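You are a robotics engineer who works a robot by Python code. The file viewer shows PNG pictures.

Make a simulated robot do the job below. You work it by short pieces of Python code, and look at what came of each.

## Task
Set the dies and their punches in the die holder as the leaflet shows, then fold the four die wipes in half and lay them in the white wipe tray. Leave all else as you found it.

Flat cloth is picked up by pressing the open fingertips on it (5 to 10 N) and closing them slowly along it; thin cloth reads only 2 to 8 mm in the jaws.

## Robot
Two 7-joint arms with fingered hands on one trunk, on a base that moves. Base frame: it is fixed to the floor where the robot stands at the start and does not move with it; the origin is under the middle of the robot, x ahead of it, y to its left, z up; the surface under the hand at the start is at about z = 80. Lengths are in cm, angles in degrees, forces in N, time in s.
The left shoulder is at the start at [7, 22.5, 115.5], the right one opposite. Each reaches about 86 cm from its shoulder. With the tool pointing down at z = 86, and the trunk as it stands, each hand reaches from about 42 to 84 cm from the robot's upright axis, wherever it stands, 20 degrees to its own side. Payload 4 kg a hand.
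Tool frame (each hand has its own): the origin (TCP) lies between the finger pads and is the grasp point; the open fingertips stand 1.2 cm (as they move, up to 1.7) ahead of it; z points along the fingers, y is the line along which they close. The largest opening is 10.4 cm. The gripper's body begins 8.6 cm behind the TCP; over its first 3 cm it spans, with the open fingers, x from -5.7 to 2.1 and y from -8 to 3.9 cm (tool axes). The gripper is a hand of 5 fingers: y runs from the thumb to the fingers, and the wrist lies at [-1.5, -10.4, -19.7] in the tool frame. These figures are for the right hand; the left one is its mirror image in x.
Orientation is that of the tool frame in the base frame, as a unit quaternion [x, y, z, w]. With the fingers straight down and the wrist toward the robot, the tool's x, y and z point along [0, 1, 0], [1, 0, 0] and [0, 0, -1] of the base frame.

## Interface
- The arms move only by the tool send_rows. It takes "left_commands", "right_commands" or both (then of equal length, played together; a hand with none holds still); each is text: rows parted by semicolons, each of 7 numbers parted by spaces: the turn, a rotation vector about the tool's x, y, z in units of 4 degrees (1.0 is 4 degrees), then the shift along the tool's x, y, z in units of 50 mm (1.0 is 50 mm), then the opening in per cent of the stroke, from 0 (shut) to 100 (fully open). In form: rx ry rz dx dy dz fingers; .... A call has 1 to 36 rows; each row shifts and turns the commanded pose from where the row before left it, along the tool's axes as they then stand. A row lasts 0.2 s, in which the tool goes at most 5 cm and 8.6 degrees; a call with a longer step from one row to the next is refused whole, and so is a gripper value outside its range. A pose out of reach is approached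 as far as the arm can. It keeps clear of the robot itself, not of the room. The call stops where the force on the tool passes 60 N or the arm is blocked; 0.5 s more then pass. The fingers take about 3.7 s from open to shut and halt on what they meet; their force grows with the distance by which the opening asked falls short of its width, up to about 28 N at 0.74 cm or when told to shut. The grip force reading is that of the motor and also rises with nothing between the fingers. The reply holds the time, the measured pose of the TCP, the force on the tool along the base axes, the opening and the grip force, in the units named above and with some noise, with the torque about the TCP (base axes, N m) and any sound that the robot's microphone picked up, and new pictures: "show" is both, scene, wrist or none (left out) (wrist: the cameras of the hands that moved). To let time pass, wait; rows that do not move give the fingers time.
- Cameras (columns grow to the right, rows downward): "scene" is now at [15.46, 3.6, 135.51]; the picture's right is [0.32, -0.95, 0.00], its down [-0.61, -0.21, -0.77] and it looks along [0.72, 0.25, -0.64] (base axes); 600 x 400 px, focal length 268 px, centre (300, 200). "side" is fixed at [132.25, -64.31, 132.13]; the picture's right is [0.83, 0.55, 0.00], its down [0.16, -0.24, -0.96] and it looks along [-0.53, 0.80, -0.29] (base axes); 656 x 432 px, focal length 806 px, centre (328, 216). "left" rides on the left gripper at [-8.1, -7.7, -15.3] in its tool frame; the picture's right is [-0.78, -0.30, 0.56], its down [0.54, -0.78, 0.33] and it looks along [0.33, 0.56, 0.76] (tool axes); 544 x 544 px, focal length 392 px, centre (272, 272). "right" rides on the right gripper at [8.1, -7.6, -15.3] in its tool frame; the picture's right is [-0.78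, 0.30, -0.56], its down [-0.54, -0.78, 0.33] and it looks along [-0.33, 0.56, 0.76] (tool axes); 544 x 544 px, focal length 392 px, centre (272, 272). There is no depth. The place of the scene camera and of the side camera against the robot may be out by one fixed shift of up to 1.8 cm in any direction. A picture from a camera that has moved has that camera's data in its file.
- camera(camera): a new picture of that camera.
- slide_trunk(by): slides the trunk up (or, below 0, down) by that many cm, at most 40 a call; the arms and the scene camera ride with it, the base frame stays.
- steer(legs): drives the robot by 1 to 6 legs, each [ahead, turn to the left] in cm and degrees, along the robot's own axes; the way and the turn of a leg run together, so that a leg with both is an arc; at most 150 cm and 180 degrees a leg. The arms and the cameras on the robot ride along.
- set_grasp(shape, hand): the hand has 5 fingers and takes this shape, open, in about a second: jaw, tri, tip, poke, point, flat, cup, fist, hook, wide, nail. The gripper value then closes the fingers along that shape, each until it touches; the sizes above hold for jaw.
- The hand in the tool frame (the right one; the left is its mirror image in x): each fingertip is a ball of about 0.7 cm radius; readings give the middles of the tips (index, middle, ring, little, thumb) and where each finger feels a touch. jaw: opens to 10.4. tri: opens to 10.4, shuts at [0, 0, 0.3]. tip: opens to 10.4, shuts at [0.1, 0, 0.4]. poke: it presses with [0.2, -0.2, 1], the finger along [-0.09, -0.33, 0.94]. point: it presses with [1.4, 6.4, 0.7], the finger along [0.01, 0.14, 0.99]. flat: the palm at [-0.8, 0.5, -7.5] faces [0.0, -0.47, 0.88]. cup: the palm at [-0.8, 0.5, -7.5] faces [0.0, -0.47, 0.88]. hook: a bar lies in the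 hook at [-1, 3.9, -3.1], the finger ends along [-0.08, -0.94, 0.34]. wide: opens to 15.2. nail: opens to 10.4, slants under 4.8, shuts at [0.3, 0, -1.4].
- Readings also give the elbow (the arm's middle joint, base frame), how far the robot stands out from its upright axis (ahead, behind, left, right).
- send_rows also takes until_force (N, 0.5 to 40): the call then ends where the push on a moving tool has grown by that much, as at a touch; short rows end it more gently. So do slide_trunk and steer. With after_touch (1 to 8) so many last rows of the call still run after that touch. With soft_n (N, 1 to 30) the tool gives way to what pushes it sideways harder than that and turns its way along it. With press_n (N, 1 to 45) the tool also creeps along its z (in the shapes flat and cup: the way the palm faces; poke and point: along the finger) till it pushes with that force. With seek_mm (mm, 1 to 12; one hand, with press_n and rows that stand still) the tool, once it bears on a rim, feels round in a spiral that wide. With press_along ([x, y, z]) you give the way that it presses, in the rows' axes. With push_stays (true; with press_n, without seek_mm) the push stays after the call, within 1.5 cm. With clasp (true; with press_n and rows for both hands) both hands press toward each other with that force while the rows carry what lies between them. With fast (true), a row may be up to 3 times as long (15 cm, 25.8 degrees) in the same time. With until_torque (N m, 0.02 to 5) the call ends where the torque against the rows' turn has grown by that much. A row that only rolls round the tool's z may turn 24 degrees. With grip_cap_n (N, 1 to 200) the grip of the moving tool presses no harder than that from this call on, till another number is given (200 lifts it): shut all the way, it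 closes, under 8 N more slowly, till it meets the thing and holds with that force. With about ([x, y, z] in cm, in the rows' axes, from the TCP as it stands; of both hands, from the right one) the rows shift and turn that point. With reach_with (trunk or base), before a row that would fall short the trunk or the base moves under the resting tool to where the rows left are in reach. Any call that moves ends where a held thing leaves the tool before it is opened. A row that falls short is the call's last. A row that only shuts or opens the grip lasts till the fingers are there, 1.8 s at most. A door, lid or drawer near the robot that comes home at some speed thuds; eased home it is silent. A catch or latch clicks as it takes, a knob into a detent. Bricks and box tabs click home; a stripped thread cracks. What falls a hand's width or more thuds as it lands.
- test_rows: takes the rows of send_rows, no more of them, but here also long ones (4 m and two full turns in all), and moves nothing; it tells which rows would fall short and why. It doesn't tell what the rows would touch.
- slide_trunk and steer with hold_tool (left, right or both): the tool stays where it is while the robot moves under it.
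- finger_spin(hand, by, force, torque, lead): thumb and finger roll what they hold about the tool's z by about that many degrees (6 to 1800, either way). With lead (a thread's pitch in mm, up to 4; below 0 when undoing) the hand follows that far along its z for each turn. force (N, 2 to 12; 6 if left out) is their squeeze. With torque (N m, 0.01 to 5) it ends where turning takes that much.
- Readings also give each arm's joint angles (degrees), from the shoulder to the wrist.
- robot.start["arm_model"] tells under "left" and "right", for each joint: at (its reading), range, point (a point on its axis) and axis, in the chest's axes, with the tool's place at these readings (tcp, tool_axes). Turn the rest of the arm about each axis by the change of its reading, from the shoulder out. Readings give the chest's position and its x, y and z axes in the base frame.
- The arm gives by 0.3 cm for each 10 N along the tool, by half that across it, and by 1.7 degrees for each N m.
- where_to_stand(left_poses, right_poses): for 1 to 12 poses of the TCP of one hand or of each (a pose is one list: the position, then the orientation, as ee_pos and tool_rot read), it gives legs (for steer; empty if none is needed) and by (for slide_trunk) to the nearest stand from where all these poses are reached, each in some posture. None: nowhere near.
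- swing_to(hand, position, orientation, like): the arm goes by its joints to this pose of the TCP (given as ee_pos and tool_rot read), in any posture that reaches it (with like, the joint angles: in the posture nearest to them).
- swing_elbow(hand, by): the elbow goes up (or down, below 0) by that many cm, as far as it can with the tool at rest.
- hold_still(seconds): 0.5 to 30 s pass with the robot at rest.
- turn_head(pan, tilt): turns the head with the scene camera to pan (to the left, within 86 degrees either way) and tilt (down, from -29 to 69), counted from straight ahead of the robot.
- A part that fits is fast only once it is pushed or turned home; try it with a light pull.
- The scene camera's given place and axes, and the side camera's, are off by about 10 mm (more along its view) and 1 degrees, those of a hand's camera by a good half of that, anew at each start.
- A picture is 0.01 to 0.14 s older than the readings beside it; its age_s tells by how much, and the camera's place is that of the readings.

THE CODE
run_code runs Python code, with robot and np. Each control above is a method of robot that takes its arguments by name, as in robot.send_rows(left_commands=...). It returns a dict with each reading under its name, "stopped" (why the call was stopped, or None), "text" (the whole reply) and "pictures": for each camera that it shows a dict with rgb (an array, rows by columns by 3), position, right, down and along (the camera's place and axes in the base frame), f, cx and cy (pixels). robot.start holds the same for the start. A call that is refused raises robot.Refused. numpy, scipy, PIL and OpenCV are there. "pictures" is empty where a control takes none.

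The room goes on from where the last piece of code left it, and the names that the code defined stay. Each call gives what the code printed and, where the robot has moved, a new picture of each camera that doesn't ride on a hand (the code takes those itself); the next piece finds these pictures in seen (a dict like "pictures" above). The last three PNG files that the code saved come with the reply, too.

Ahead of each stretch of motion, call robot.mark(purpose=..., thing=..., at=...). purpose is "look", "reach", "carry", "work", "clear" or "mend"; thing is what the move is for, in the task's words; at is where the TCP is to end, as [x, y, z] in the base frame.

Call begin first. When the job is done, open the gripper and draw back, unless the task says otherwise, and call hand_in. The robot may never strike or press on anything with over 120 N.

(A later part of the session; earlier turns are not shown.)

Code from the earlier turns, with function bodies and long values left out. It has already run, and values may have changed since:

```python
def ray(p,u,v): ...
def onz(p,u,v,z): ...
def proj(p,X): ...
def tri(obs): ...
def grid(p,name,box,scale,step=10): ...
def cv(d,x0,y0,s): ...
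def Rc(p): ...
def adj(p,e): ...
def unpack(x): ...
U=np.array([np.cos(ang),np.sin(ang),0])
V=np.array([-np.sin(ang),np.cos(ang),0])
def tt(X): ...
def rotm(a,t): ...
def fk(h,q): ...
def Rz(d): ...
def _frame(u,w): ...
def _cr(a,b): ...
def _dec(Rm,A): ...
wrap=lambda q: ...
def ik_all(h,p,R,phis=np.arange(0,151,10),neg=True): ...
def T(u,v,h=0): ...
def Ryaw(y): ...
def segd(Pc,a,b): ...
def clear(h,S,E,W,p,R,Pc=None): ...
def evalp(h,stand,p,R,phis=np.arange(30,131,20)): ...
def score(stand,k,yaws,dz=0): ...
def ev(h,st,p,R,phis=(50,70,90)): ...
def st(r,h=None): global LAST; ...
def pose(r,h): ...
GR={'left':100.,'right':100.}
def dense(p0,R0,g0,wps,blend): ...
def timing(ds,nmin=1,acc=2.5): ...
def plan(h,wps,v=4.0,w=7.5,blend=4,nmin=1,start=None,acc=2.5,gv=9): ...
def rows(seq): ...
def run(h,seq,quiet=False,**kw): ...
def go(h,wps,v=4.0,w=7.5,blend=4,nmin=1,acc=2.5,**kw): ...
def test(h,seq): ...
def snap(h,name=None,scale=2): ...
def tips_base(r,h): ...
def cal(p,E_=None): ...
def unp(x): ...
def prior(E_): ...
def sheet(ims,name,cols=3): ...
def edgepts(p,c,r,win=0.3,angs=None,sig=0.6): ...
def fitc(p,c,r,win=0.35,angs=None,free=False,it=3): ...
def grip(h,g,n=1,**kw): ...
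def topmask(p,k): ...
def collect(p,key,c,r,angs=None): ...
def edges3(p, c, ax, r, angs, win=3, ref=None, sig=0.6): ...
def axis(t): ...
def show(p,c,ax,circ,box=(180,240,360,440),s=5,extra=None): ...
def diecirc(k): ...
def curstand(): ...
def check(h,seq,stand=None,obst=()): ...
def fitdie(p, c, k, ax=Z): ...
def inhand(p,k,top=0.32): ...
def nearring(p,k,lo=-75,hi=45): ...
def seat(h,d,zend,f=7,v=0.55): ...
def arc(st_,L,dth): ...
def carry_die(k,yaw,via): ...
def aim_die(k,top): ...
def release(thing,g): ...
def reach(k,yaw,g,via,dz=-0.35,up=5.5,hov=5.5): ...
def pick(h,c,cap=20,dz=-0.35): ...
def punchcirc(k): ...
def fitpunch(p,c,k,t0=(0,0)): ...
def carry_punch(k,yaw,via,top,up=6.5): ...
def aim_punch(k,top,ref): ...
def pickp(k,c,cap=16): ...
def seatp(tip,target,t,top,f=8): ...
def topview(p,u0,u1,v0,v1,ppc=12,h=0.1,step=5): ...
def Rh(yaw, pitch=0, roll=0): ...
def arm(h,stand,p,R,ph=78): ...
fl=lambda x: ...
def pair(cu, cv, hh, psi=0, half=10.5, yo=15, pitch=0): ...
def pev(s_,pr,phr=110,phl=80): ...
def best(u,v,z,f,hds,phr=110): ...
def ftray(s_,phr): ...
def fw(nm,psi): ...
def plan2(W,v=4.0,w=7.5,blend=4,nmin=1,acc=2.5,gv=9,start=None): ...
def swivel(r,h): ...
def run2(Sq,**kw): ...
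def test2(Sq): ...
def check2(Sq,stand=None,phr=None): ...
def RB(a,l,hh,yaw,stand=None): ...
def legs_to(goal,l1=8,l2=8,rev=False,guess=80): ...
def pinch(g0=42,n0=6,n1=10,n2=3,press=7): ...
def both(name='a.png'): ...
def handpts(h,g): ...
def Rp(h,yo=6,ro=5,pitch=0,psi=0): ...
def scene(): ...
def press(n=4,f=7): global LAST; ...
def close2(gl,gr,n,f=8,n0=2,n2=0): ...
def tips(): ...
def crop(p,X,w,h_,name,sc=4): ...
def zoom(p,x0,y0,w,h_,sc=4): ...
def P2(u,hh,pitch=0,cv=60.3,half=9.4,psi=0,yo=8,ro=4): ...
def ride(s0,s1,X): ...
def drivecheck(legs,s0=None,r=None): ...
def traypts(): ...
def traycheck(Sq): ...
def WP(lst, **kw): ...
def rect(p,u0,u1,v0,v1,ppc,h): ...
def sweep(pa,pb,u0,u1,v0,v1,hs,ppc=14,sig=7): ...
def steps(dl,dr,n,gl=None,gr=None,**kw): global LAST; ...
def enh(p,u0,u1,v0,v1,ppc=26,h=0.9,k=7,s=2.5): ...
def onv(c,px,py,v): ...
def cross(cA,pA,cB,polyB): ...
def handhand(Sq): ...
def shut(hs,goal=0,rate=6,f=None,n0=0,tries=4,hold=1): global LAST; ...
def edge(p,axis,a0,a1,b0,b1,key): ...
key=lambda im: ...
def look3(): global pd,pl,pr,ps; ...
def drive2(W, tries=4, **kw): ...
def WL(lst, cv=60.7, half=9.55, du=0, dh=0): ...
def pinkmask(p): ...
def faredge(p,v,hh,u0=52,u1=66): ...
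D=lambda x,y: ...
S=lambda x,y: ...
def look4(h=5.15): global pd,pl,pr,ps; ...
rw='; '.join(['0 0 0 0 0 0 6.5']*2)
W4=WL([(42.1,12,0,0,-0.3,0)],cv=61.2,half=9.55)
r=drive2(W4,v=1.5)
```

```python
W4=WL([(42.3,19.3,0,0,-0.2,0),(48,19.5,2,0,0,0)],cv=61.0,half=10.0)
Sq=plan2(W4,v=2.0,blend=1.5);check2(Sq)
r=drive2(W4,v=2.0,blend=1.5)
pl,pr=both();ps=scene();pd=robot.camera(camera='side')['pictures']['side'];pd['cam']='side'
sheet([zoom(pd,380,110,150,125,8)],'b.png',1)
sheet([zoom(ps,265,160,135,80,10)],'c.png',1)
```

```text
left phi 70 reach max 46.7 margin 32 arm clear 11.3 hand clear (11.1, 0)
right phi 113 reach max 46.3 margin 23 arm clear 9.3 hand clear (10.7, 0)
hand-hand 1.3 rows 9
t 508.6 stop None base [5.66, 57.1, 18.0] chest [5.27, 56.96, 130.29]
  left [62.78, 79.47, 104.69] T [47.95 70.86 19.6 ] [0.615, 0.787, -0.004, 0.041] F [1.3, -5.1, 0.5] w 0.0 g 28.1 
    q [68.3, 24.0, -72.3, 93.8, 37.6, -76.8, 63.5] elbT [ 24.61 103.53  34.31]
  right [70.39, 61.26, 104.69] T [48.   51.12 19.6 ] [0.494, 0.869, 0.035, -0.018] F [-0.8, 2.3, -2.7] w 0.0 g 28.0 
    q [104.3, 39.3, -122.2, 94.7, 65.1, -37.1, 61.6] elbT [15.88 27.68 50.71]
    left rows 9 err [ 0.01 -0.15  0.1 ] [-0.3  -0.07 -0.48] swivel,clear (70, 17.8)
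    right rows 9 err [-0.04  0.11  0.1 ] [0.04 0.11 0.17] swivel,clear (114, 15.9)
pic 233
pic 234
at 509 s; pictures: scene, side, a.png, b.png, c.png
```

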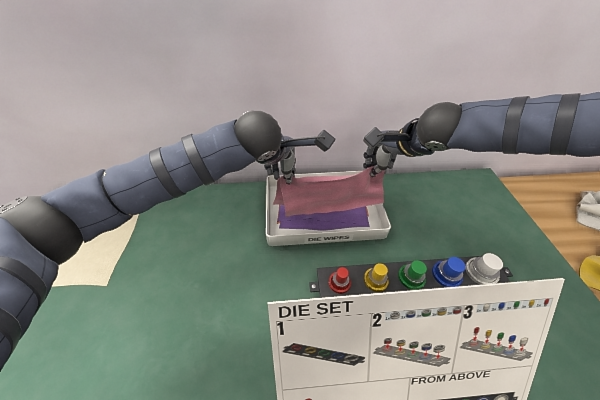

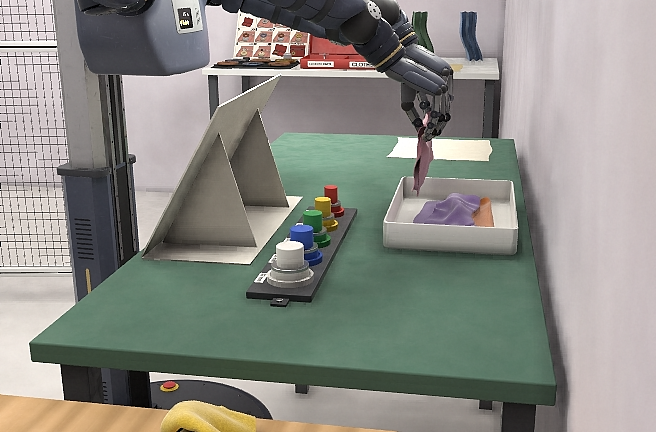

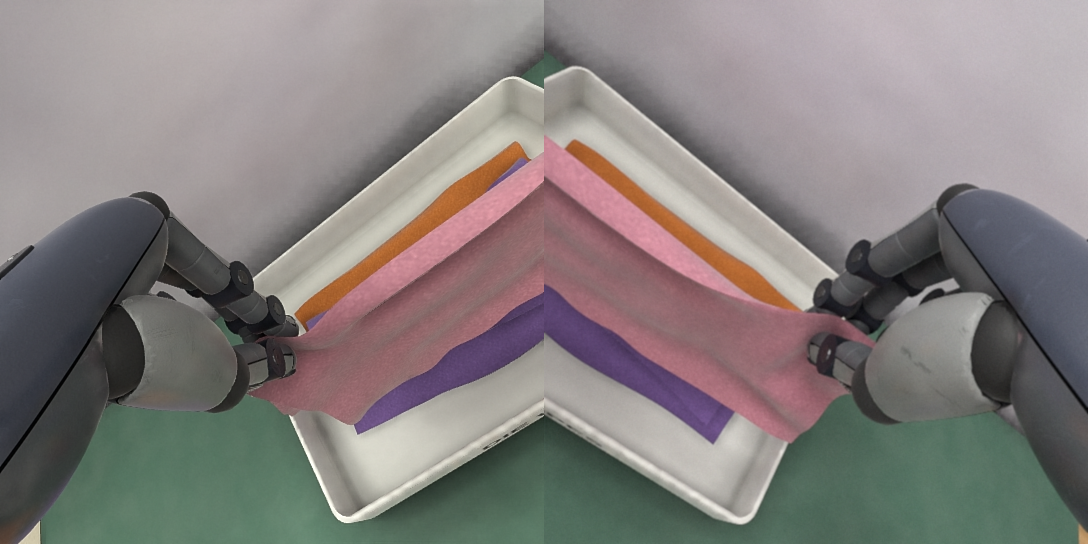

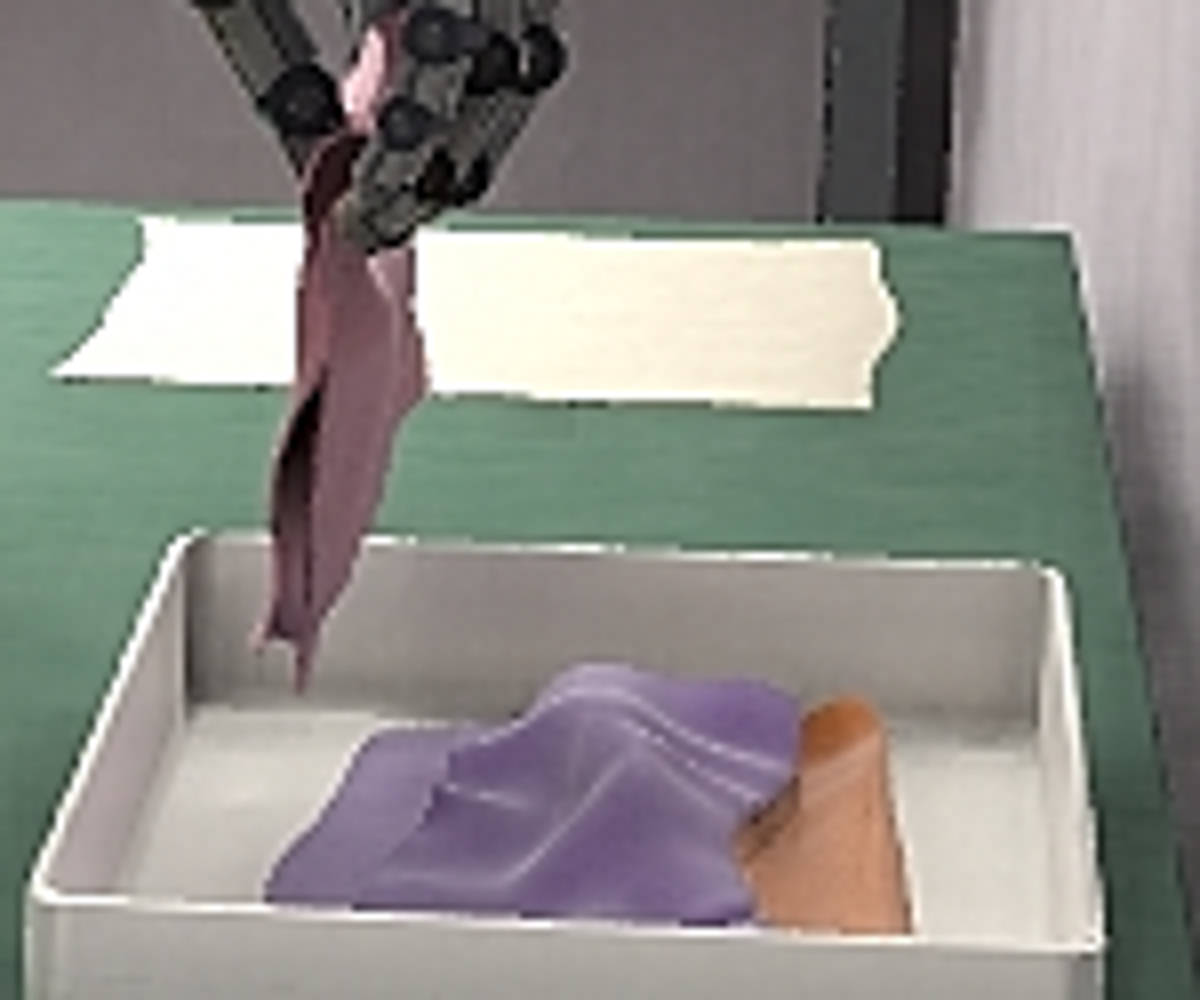

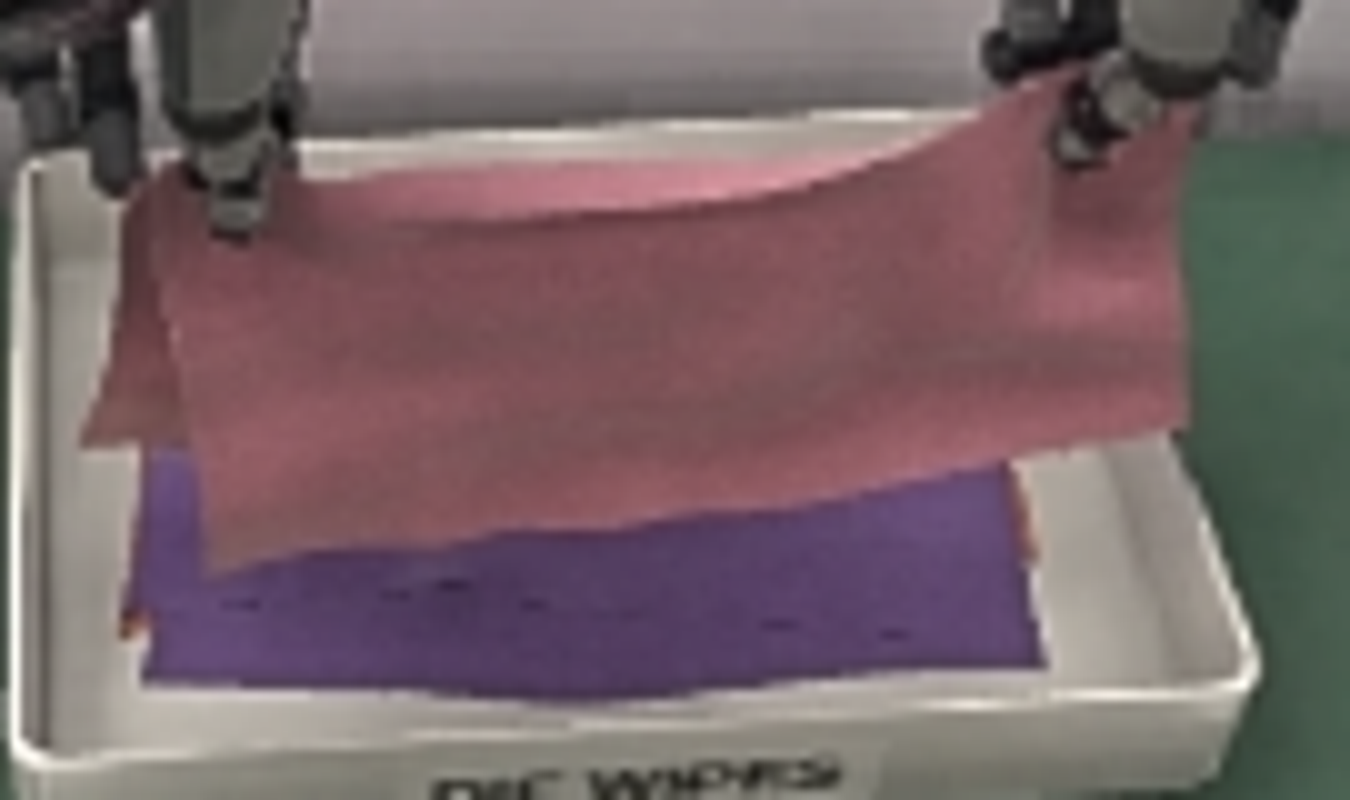

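```python
D=lambda x,y:(380+x/8,110+y/8);S=lambda x,y:(265+x/10,160+y/10)
for nm,obs in {'nearR':[(pr,791-544,443),(pd,*D(253,648)),(ps,*S(1188,428))],
  'nearL':[(pl,352,424),(ps,*S(212,575))],'farL':[(pd,*D(425,392)),(ps,*S(82,445))]}.items():
    X,e=tri([(cal(p),u,v) for p,u,v in obs]);print(nm,tt(X),e)
o,d=ray(cal(pd),*D(300,692))
for v in (47,48,49,50,51): 
    t_=(v-tt(o)[1])/(d@V);X=o+d*t_;print(tt(X),(proj(cal(ps),X)-[265,160])*10,proj(cal(pr),X)+[544,0])
o,d=ray(cal(ps),*S(82,445))
for u in (46,47,48,49,50): 
    t_=(u-tt(o)[0])/(d@U);X=o+d*t_;print(tt(X),(proj(cal(pd),X)-[380,110])*8,proj(cal(pl),X))
sheet([zoom(pl,210,270,170,200,5),zoom(pr,165,270,170,200,5)],'a.png',2)
```

```text
nearR [46.13 46.57 10.28] [array([2.8, 0.2]), array([-0.2, -0.1]), array([-0.6,  0.3])]
nearL [46.28 72.07  6.95] [array([ 5.2, -0. ]), array([-1.2, -0.7])]
farL [48.29 74.92  9.67] [array([ 0.5, -0.4]), array([0.1, 0.5])]
[47.17 47.    9.22] [1145.28  429.02] [787.88 426.13]
[47.1  48.    8.94] [1106.51  440.22] [774.   419.52]
[47.03 49.    8.66] [1067.87  451.38] [760.09 412.9 ]
[46.96 50.    8.38] [1029.34  462.51] [746.15 406.25]
[46.89 51.    8.1 ] [990.94 473.61] [732.17 399.6 ]
[46.   74.75 12.53] [342.14 277.85] [291.24 441.23]
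[47.   74.83 11.37] [380.24 322.88] [292.46 428.68]
[48.   74.91 10.21] [418.23 367.78] [293.54 417.55]
[49.   74.99  9.05] [456.12 412.55] [294.5  407.63]
[50.   75.07  7.88] [493.89 457.19] [295.36 398.71]
at 509 s; pictures: a.png
```

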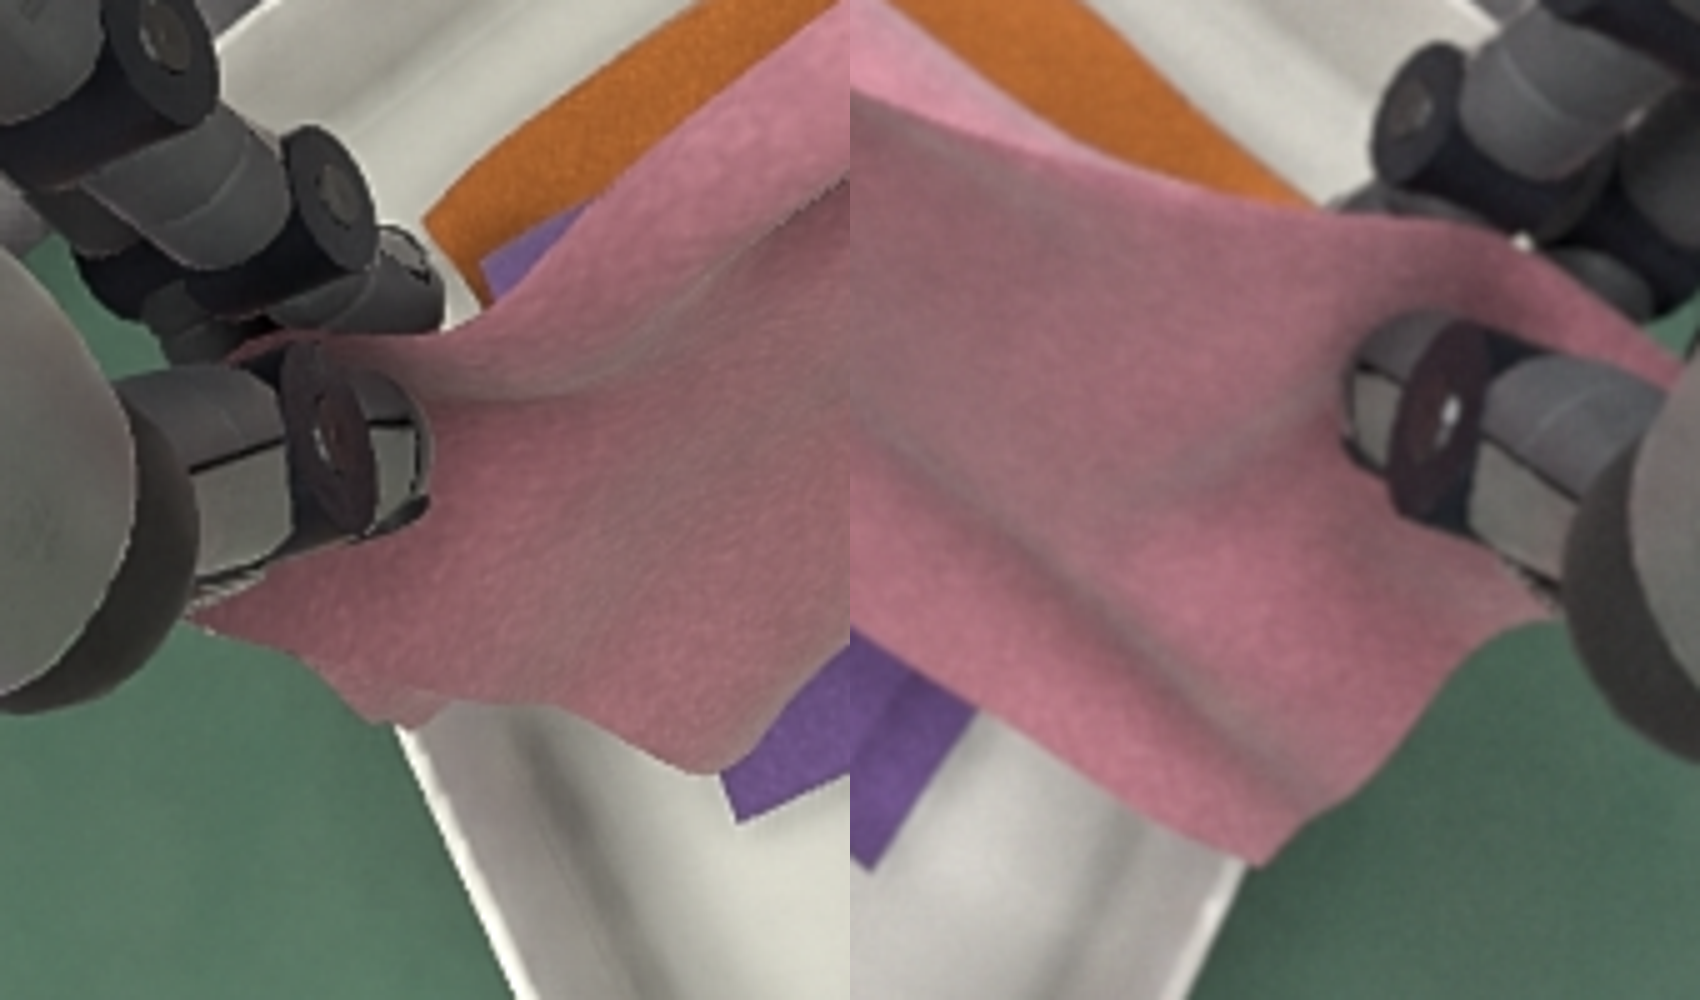

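```python
robot.mark(purpose='carry',thing='pink die wipe',at=T(46.2,60.5,4).round(1).tolist())
HF=9.85
W4=WL([(56.5,19.0,4,0,0,-1.6),(59.6,17.2,6,0,0,-2.4),(58.8,15.3,6,0,0,-2.5),(55.8,14.9,6,0,0,-2.3)],cv=60.5,half=HF)
Sq=plan2(W4,v=2.0,blend=1.5);check2(Sq);traycheck(Sq)
r=drive2(W4,v=2.0,blend=1.5)
def look5(h=3.3):
    global pl,pr,ps,pd
    pl,pr=both();ps=scene();pd=robot.camera(camera='side')['pictures']['side'];pd['cam']='side'
    sheet([zoom(pd,375,120,150,135,7)],'b.png',1)
    sheet([topview(pl,40,66,43,79,16,h=h),topview(pr,40,66,43,79,16,h=h),topview(ps,40,66,43,79,16,h=h)],'c.png',2)
look5()
```

```text
left phi 70 reach max 56.5 margin 37 arm clear 17.8 hand clear (18.8, 0)
right phi 114 reach max 57.0 margin 25 arm clear 12.3 hand clear (18.9, 0)
hand-hand 1.8 rows 12
left tray clear (9.6, 11)
right tray clear (7.0, 12)
t 511.9 stop None base [5.66, 57.1, 18.0] chest [5.28, 56.99, 130.16]
  left [70.31, 82.02, 100.02] T [55.89 70.33 14.93] [0.609, 0.79, 0.033, 0.056] F [3.6, -4.2, 0.9] w 0.0 g 28.3 
    q [67.0, 16.9, -73.9, 73.2, 32.0, -62.8, 58.2] elbT [25.21 99.49 33.01]
  right [77.82, 63.9, 97.75] T [55.88 50.71 12.66] [0.492, 0.868, 0.063, 0.008] F [0.1, 3.1, -1.2] w 0.0 g 27.9 
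    q [92.7, 28.9, -122.4, 72.0, 63.5, -25.4, 58.0] elbT [20.03 32.46 45.41]
    left rows 12 err [0.06 0.07 0.03] [ 0.43 -0.32  0.45] swivel,clear (70, 17.8)
    right rows 12 err [0.07 0.02 0.06] [-0.17 -0.38  0.14] swivel,clear (118, 13.0)
pic 235
pic 236
at 512 s; pictures: scene, side, a.png, b.png, c.png
```

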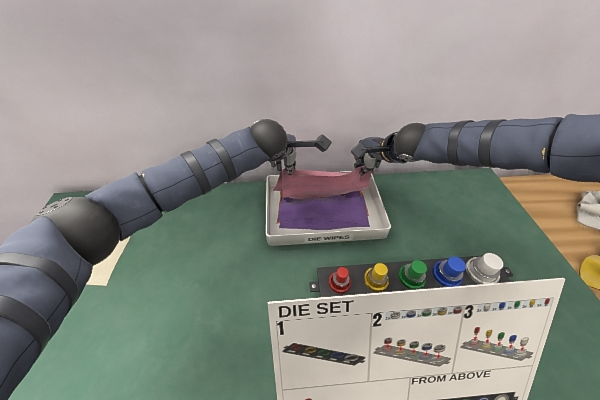

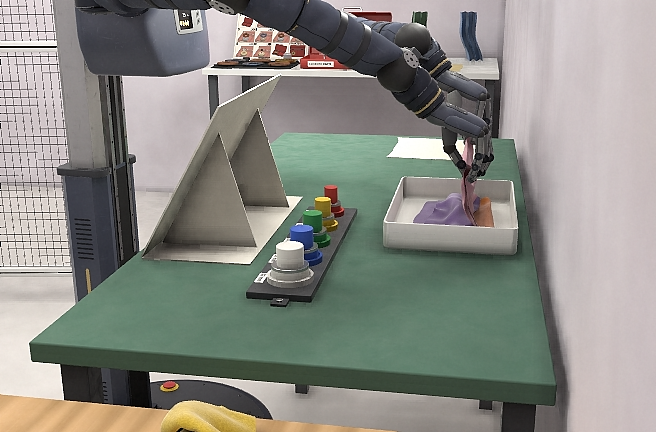

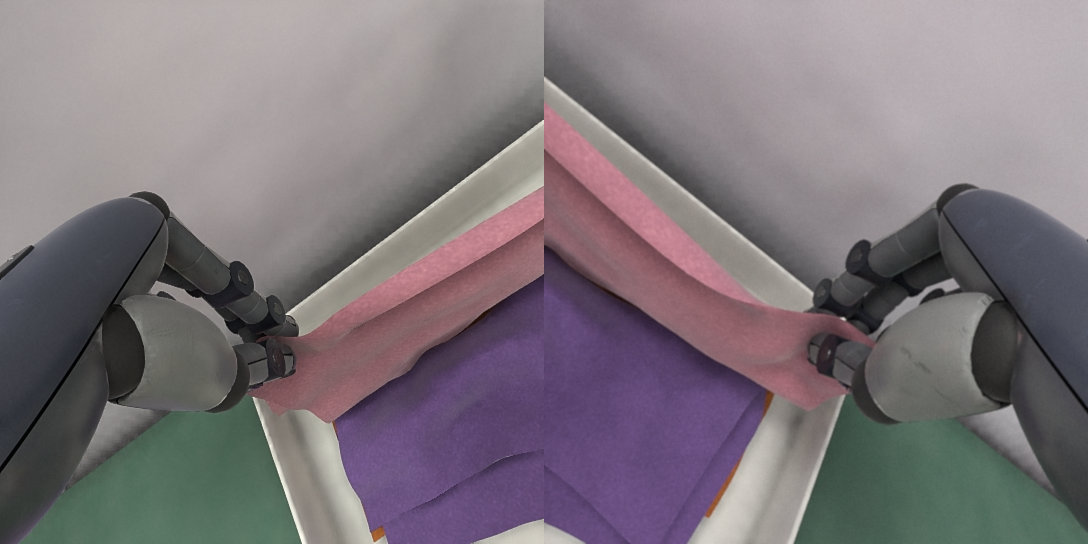

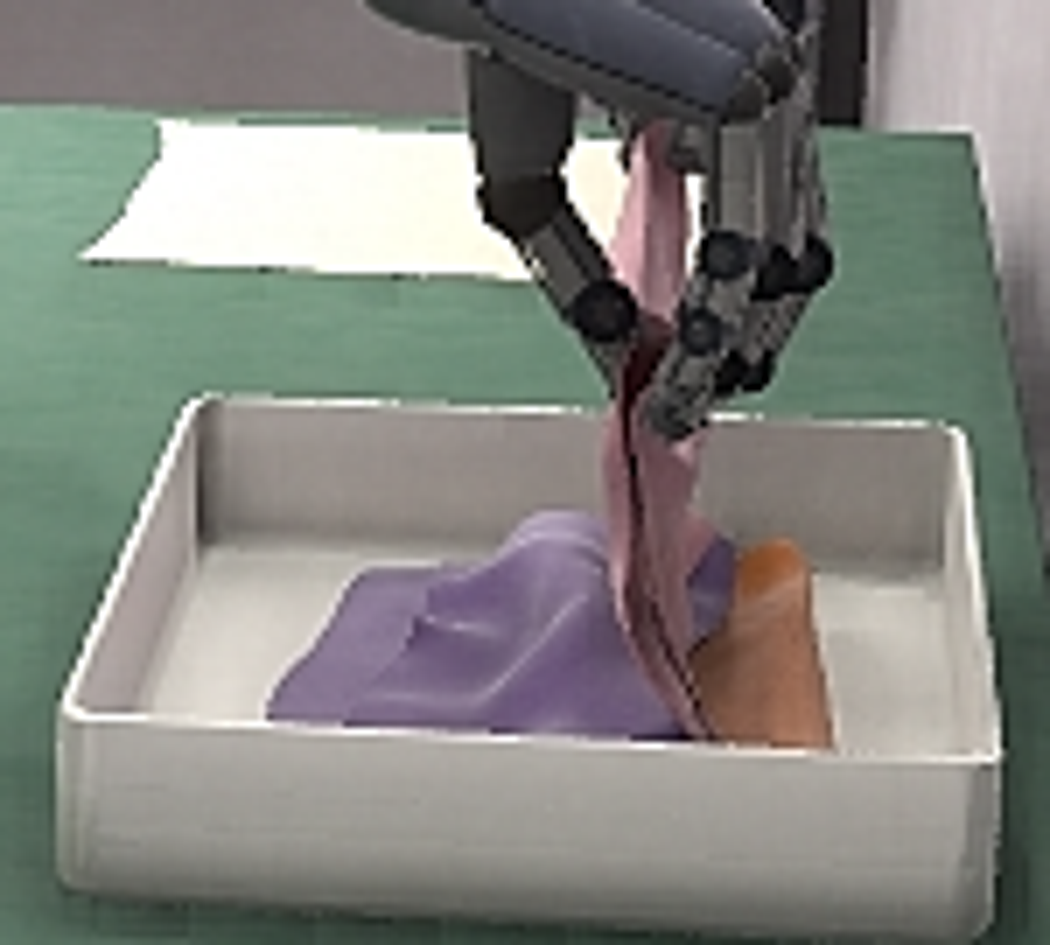

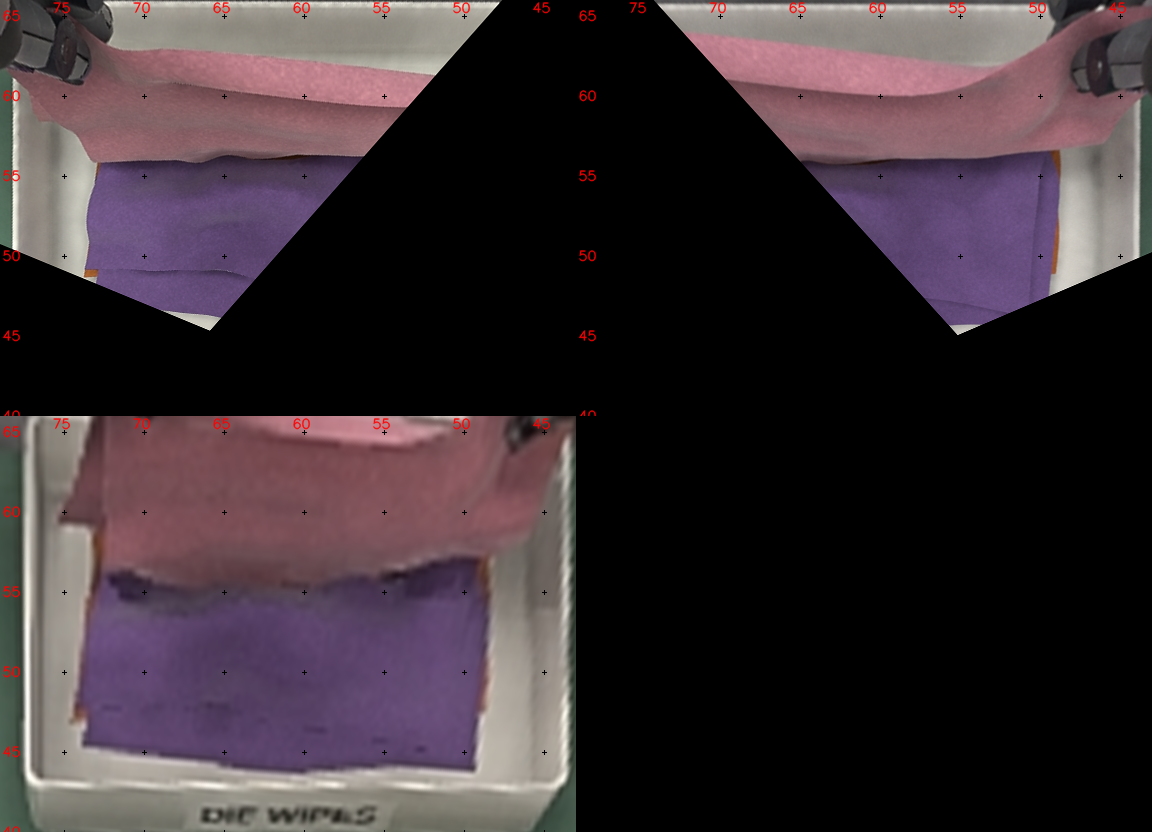

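```python
W4=WL([(55.4,12.0,6,0,-1.3,-0.3),(51.8,9.6,6,0,-0.8,-0.1)],cv=60.2,half=HF)
r=drive2(W4,v=1.6,blend=1.0)
look5(3.0)
```

```text
t 517.8 stop None base [5.66, 57.1, 18.0] chest [5.26, 56.98, 130.19]
  left [66.57, 80.17, 94.74] T [51.72 70.05  9.65] [0.613, 0.788, 0.027, 0.056] F [2.0, -4.6, 1.0] w 0.0 g 28.4 
    q [61.0, 19.3, -76.8, 79.5, 25.9, -62.0, 64.9] elbT [ 23.54 100.94  30.11]
  right [73.41, 61.69, 94.6] T [50.96 50.36  9.51] [0.492, 0.869, 0.062, 0.001] F [-0.1, 2.9, -1.9] w 0.0 g 28.1 
    q [88.7, 35.6, -119.8, 83.0, 46.0, -28.4, 71.2] elbT [17.83 29.25 43.51]
    left rows 8 err [-0.07 -0.02  0.05] [-0.08  0.1  -0.09] swivel,clear (70, 15.2)
    right rows 8 err [-0.04 -0.01  0.01] [0.11 0.37 0.24] swivel,clear (114, 9.5)
pic 237
pic 238
at 518 s; pictures: scene, side, a.png, b.png, c.png
```

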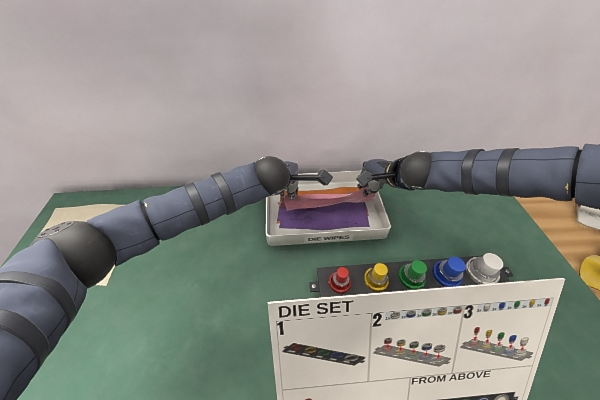

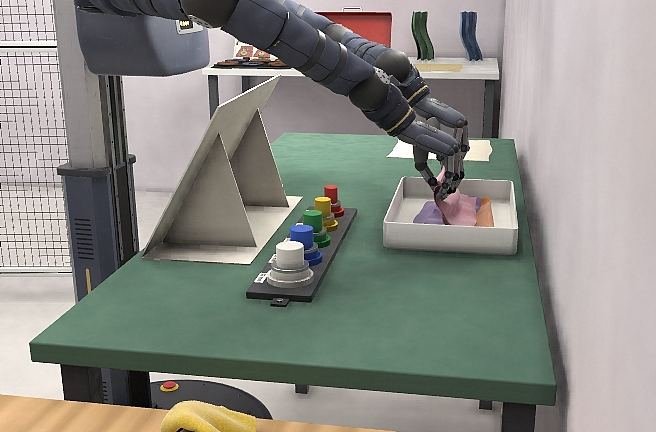

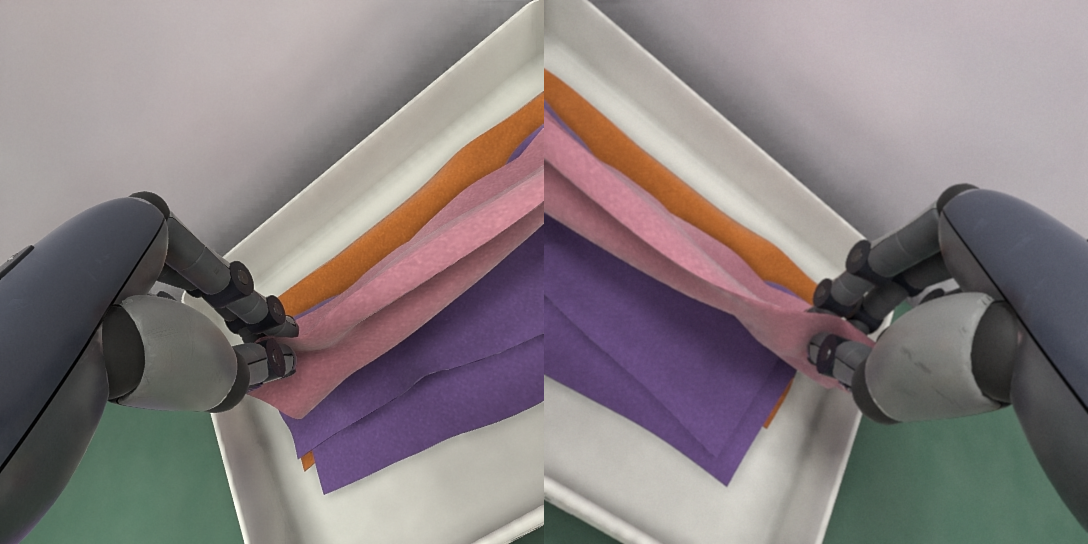

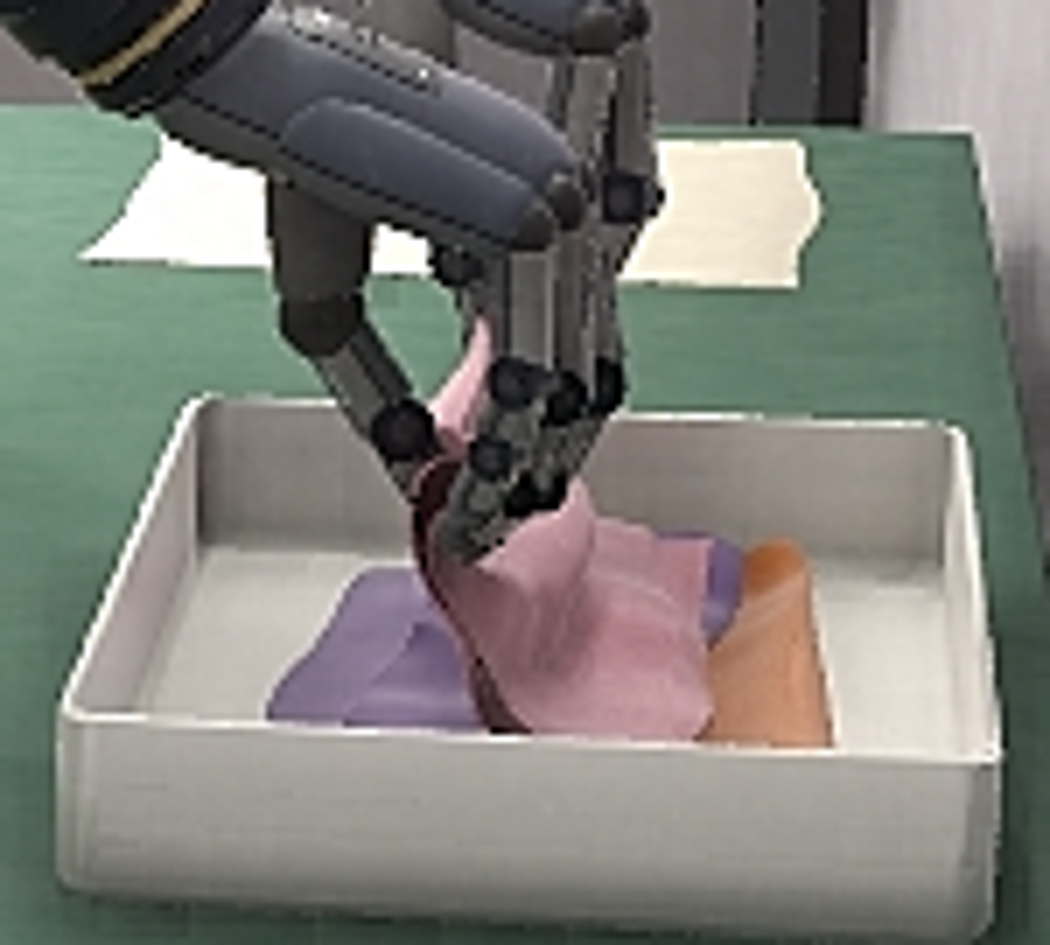

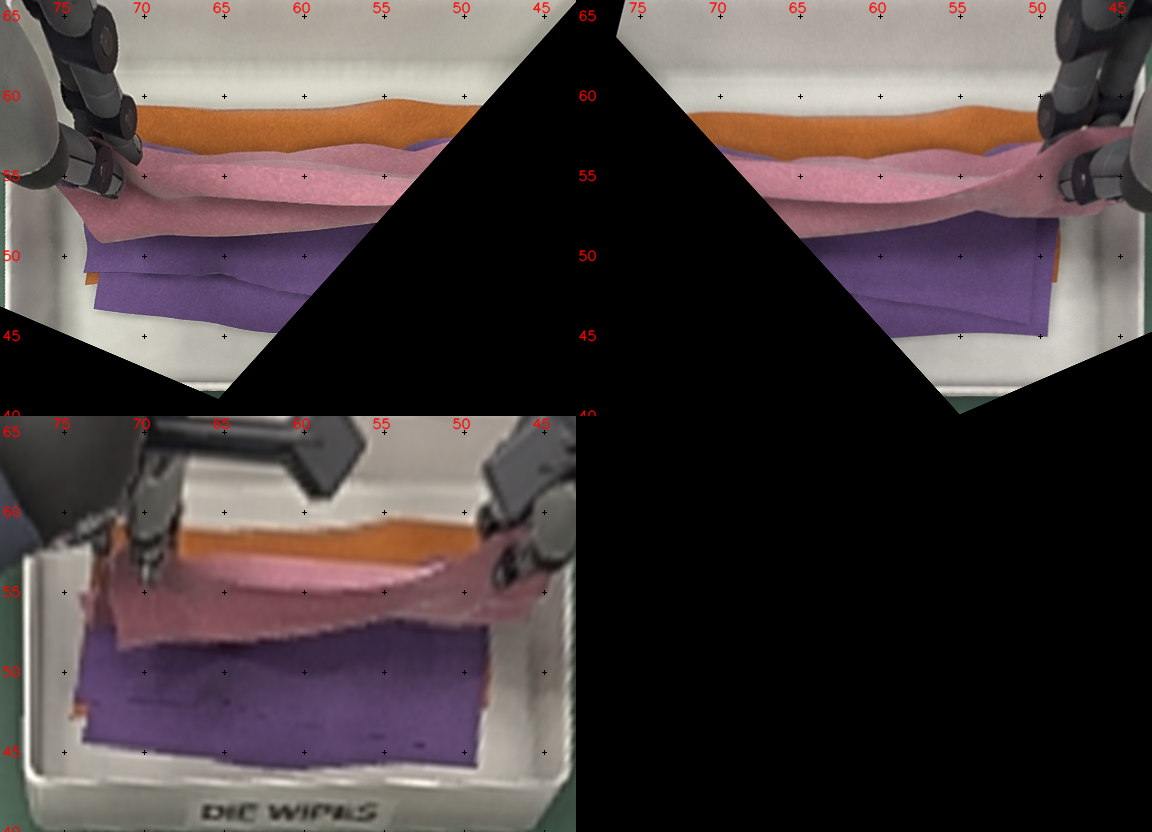

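```python
W4=WL([(48.6,7.2,8,0,-0.6,-0.1),(47.3,5.0,10,0,0.0,-0.3)],cv=60.2,half=HF)
Sq=plan2(W4,v=1.4,blend=1.0);traycheck(Sq);check2(Sq)
r=drive2(W4,v=1.4,blend=1.0)
look5(3.0)
```

```text
left tray clear (2.1, 8)
right tray clear (0.6, 8)
left phi 70 reach max 51.8 margin 42 arm clear 11.7 hand clear (12.8, 8)
right phi 114 reach max 50.6 margin 26 arm clear 4.7 hand clear (12.9, 7)
hand-hand 1.7 rows 8
t 520.1 stop None base [5.66, 57.1, 18.0] chest [5.27, 56.97, 130.18]
  left [62.52, 78.54, 90.01] T [47.36 70.1   4.92] [0.613, 0.785, 0.057, 0.073] F [1.5, -4.5, 0.9] w 0.0 g 28.0 
    q [53.0, 21.4, -79.0, 86.6, 12.0, -62.3, 73.8] elbT [ 20.94 102.24  26.51]
  right [70.04, 60.32, 89.76] T [47.32 50.39  4.67] [0.494, 0.865, 0.089, 0.027] F [0.0, 2.2, -1.6] w 0.0 g 28.3 
    q [75.9, 40.6, -111.2, 89.2, 20.9, -33.6, 84.4] elbT [15.15 27.23 38.01]
    left rows 8 err [ 0.03  0.07 -0.08] [-0.08  0.14 -0.16] swivel,clear (69, 11.8)
    right rows 8 err [ 0.01  0.04 -0.03] [-0.16 -0.03 -0.36] swivel,clear (106, 3.0)
pic 239
pic 240
at 520 s; pictures: scene, side, a.png, b.png, c.png
```

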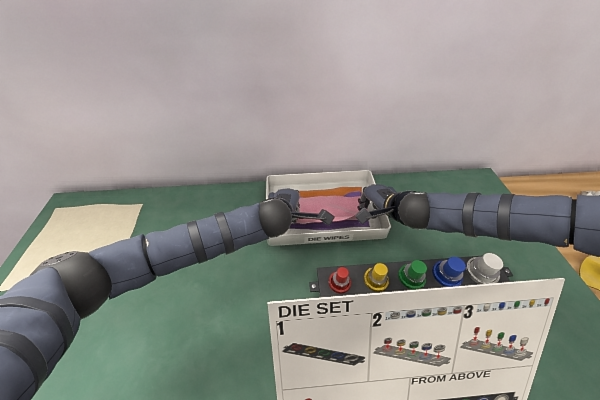

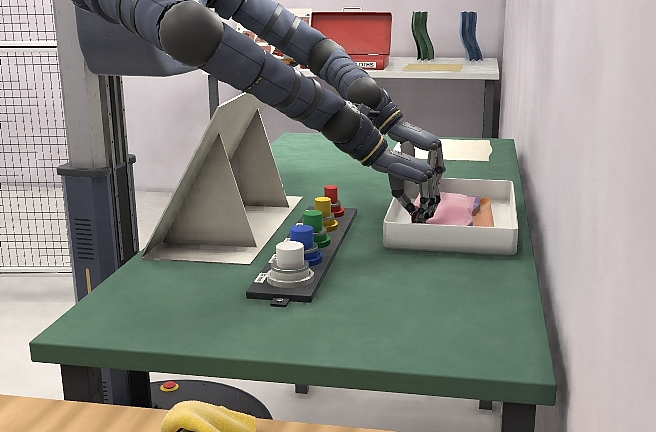

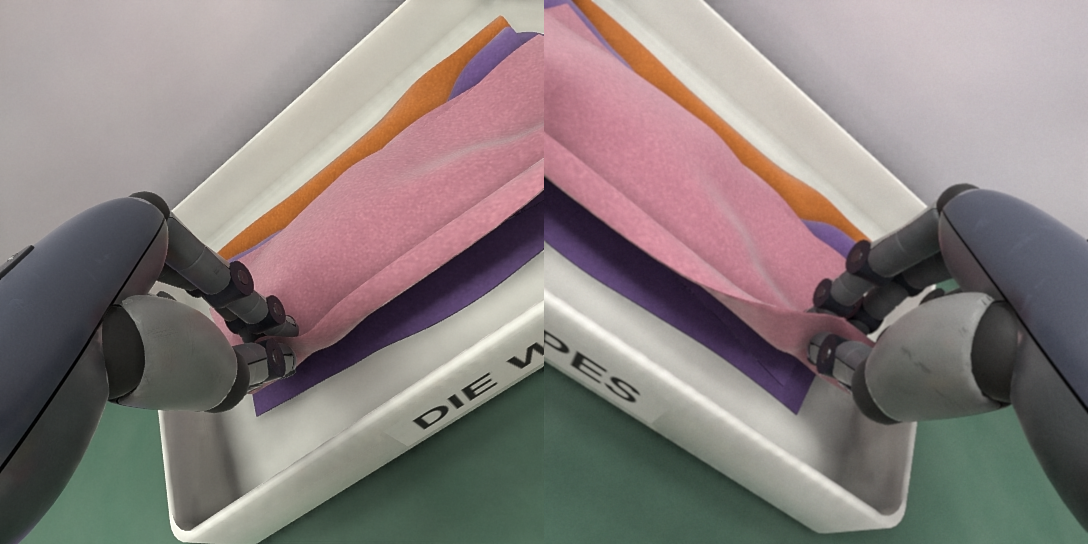

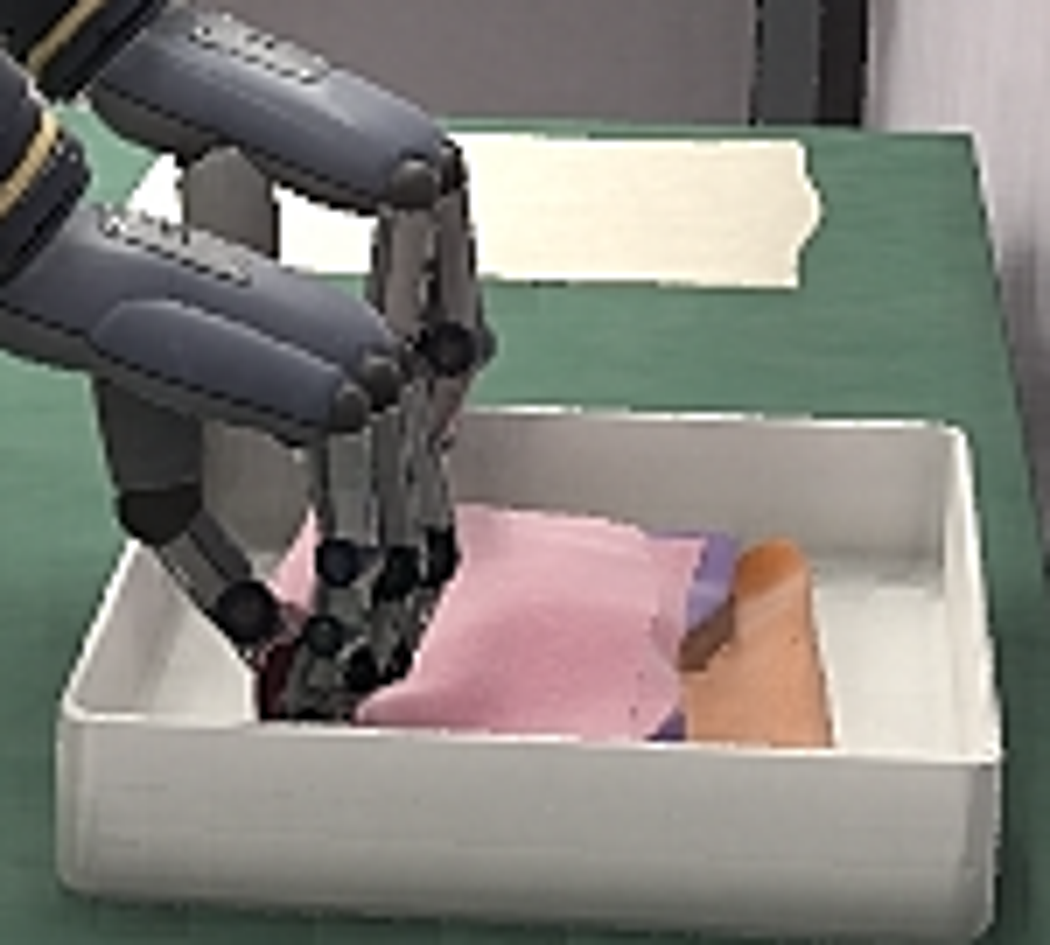

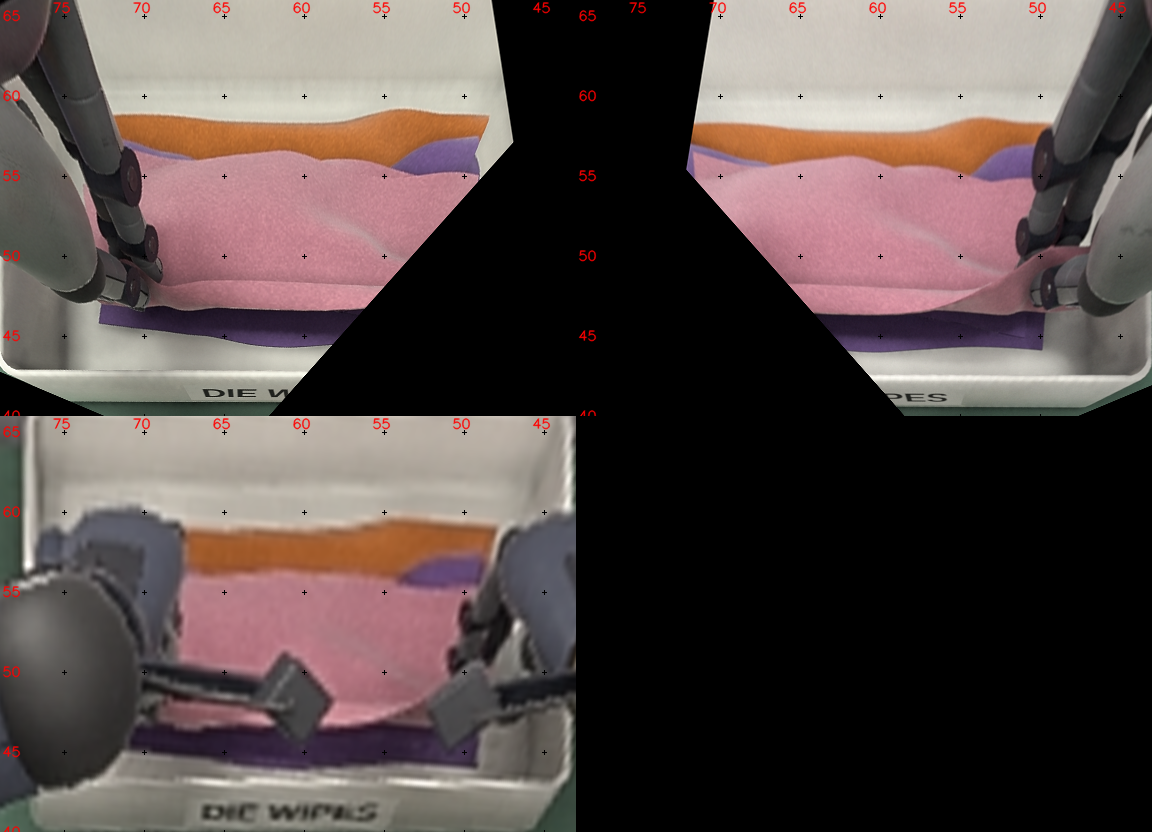

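```python
sheet([zoom(pl,170,200,140,140,6),zoom(pr,0,0,140,140,6),zoom(pr,220,190,140,140,6),zoom(pl,404,0,140,140,6)],'a.png',2)
sheet([zoom(pd,425,180,80,55,14)],'b.png',1)
```

```text
at 520 s; pictures: a.png, b.png
```

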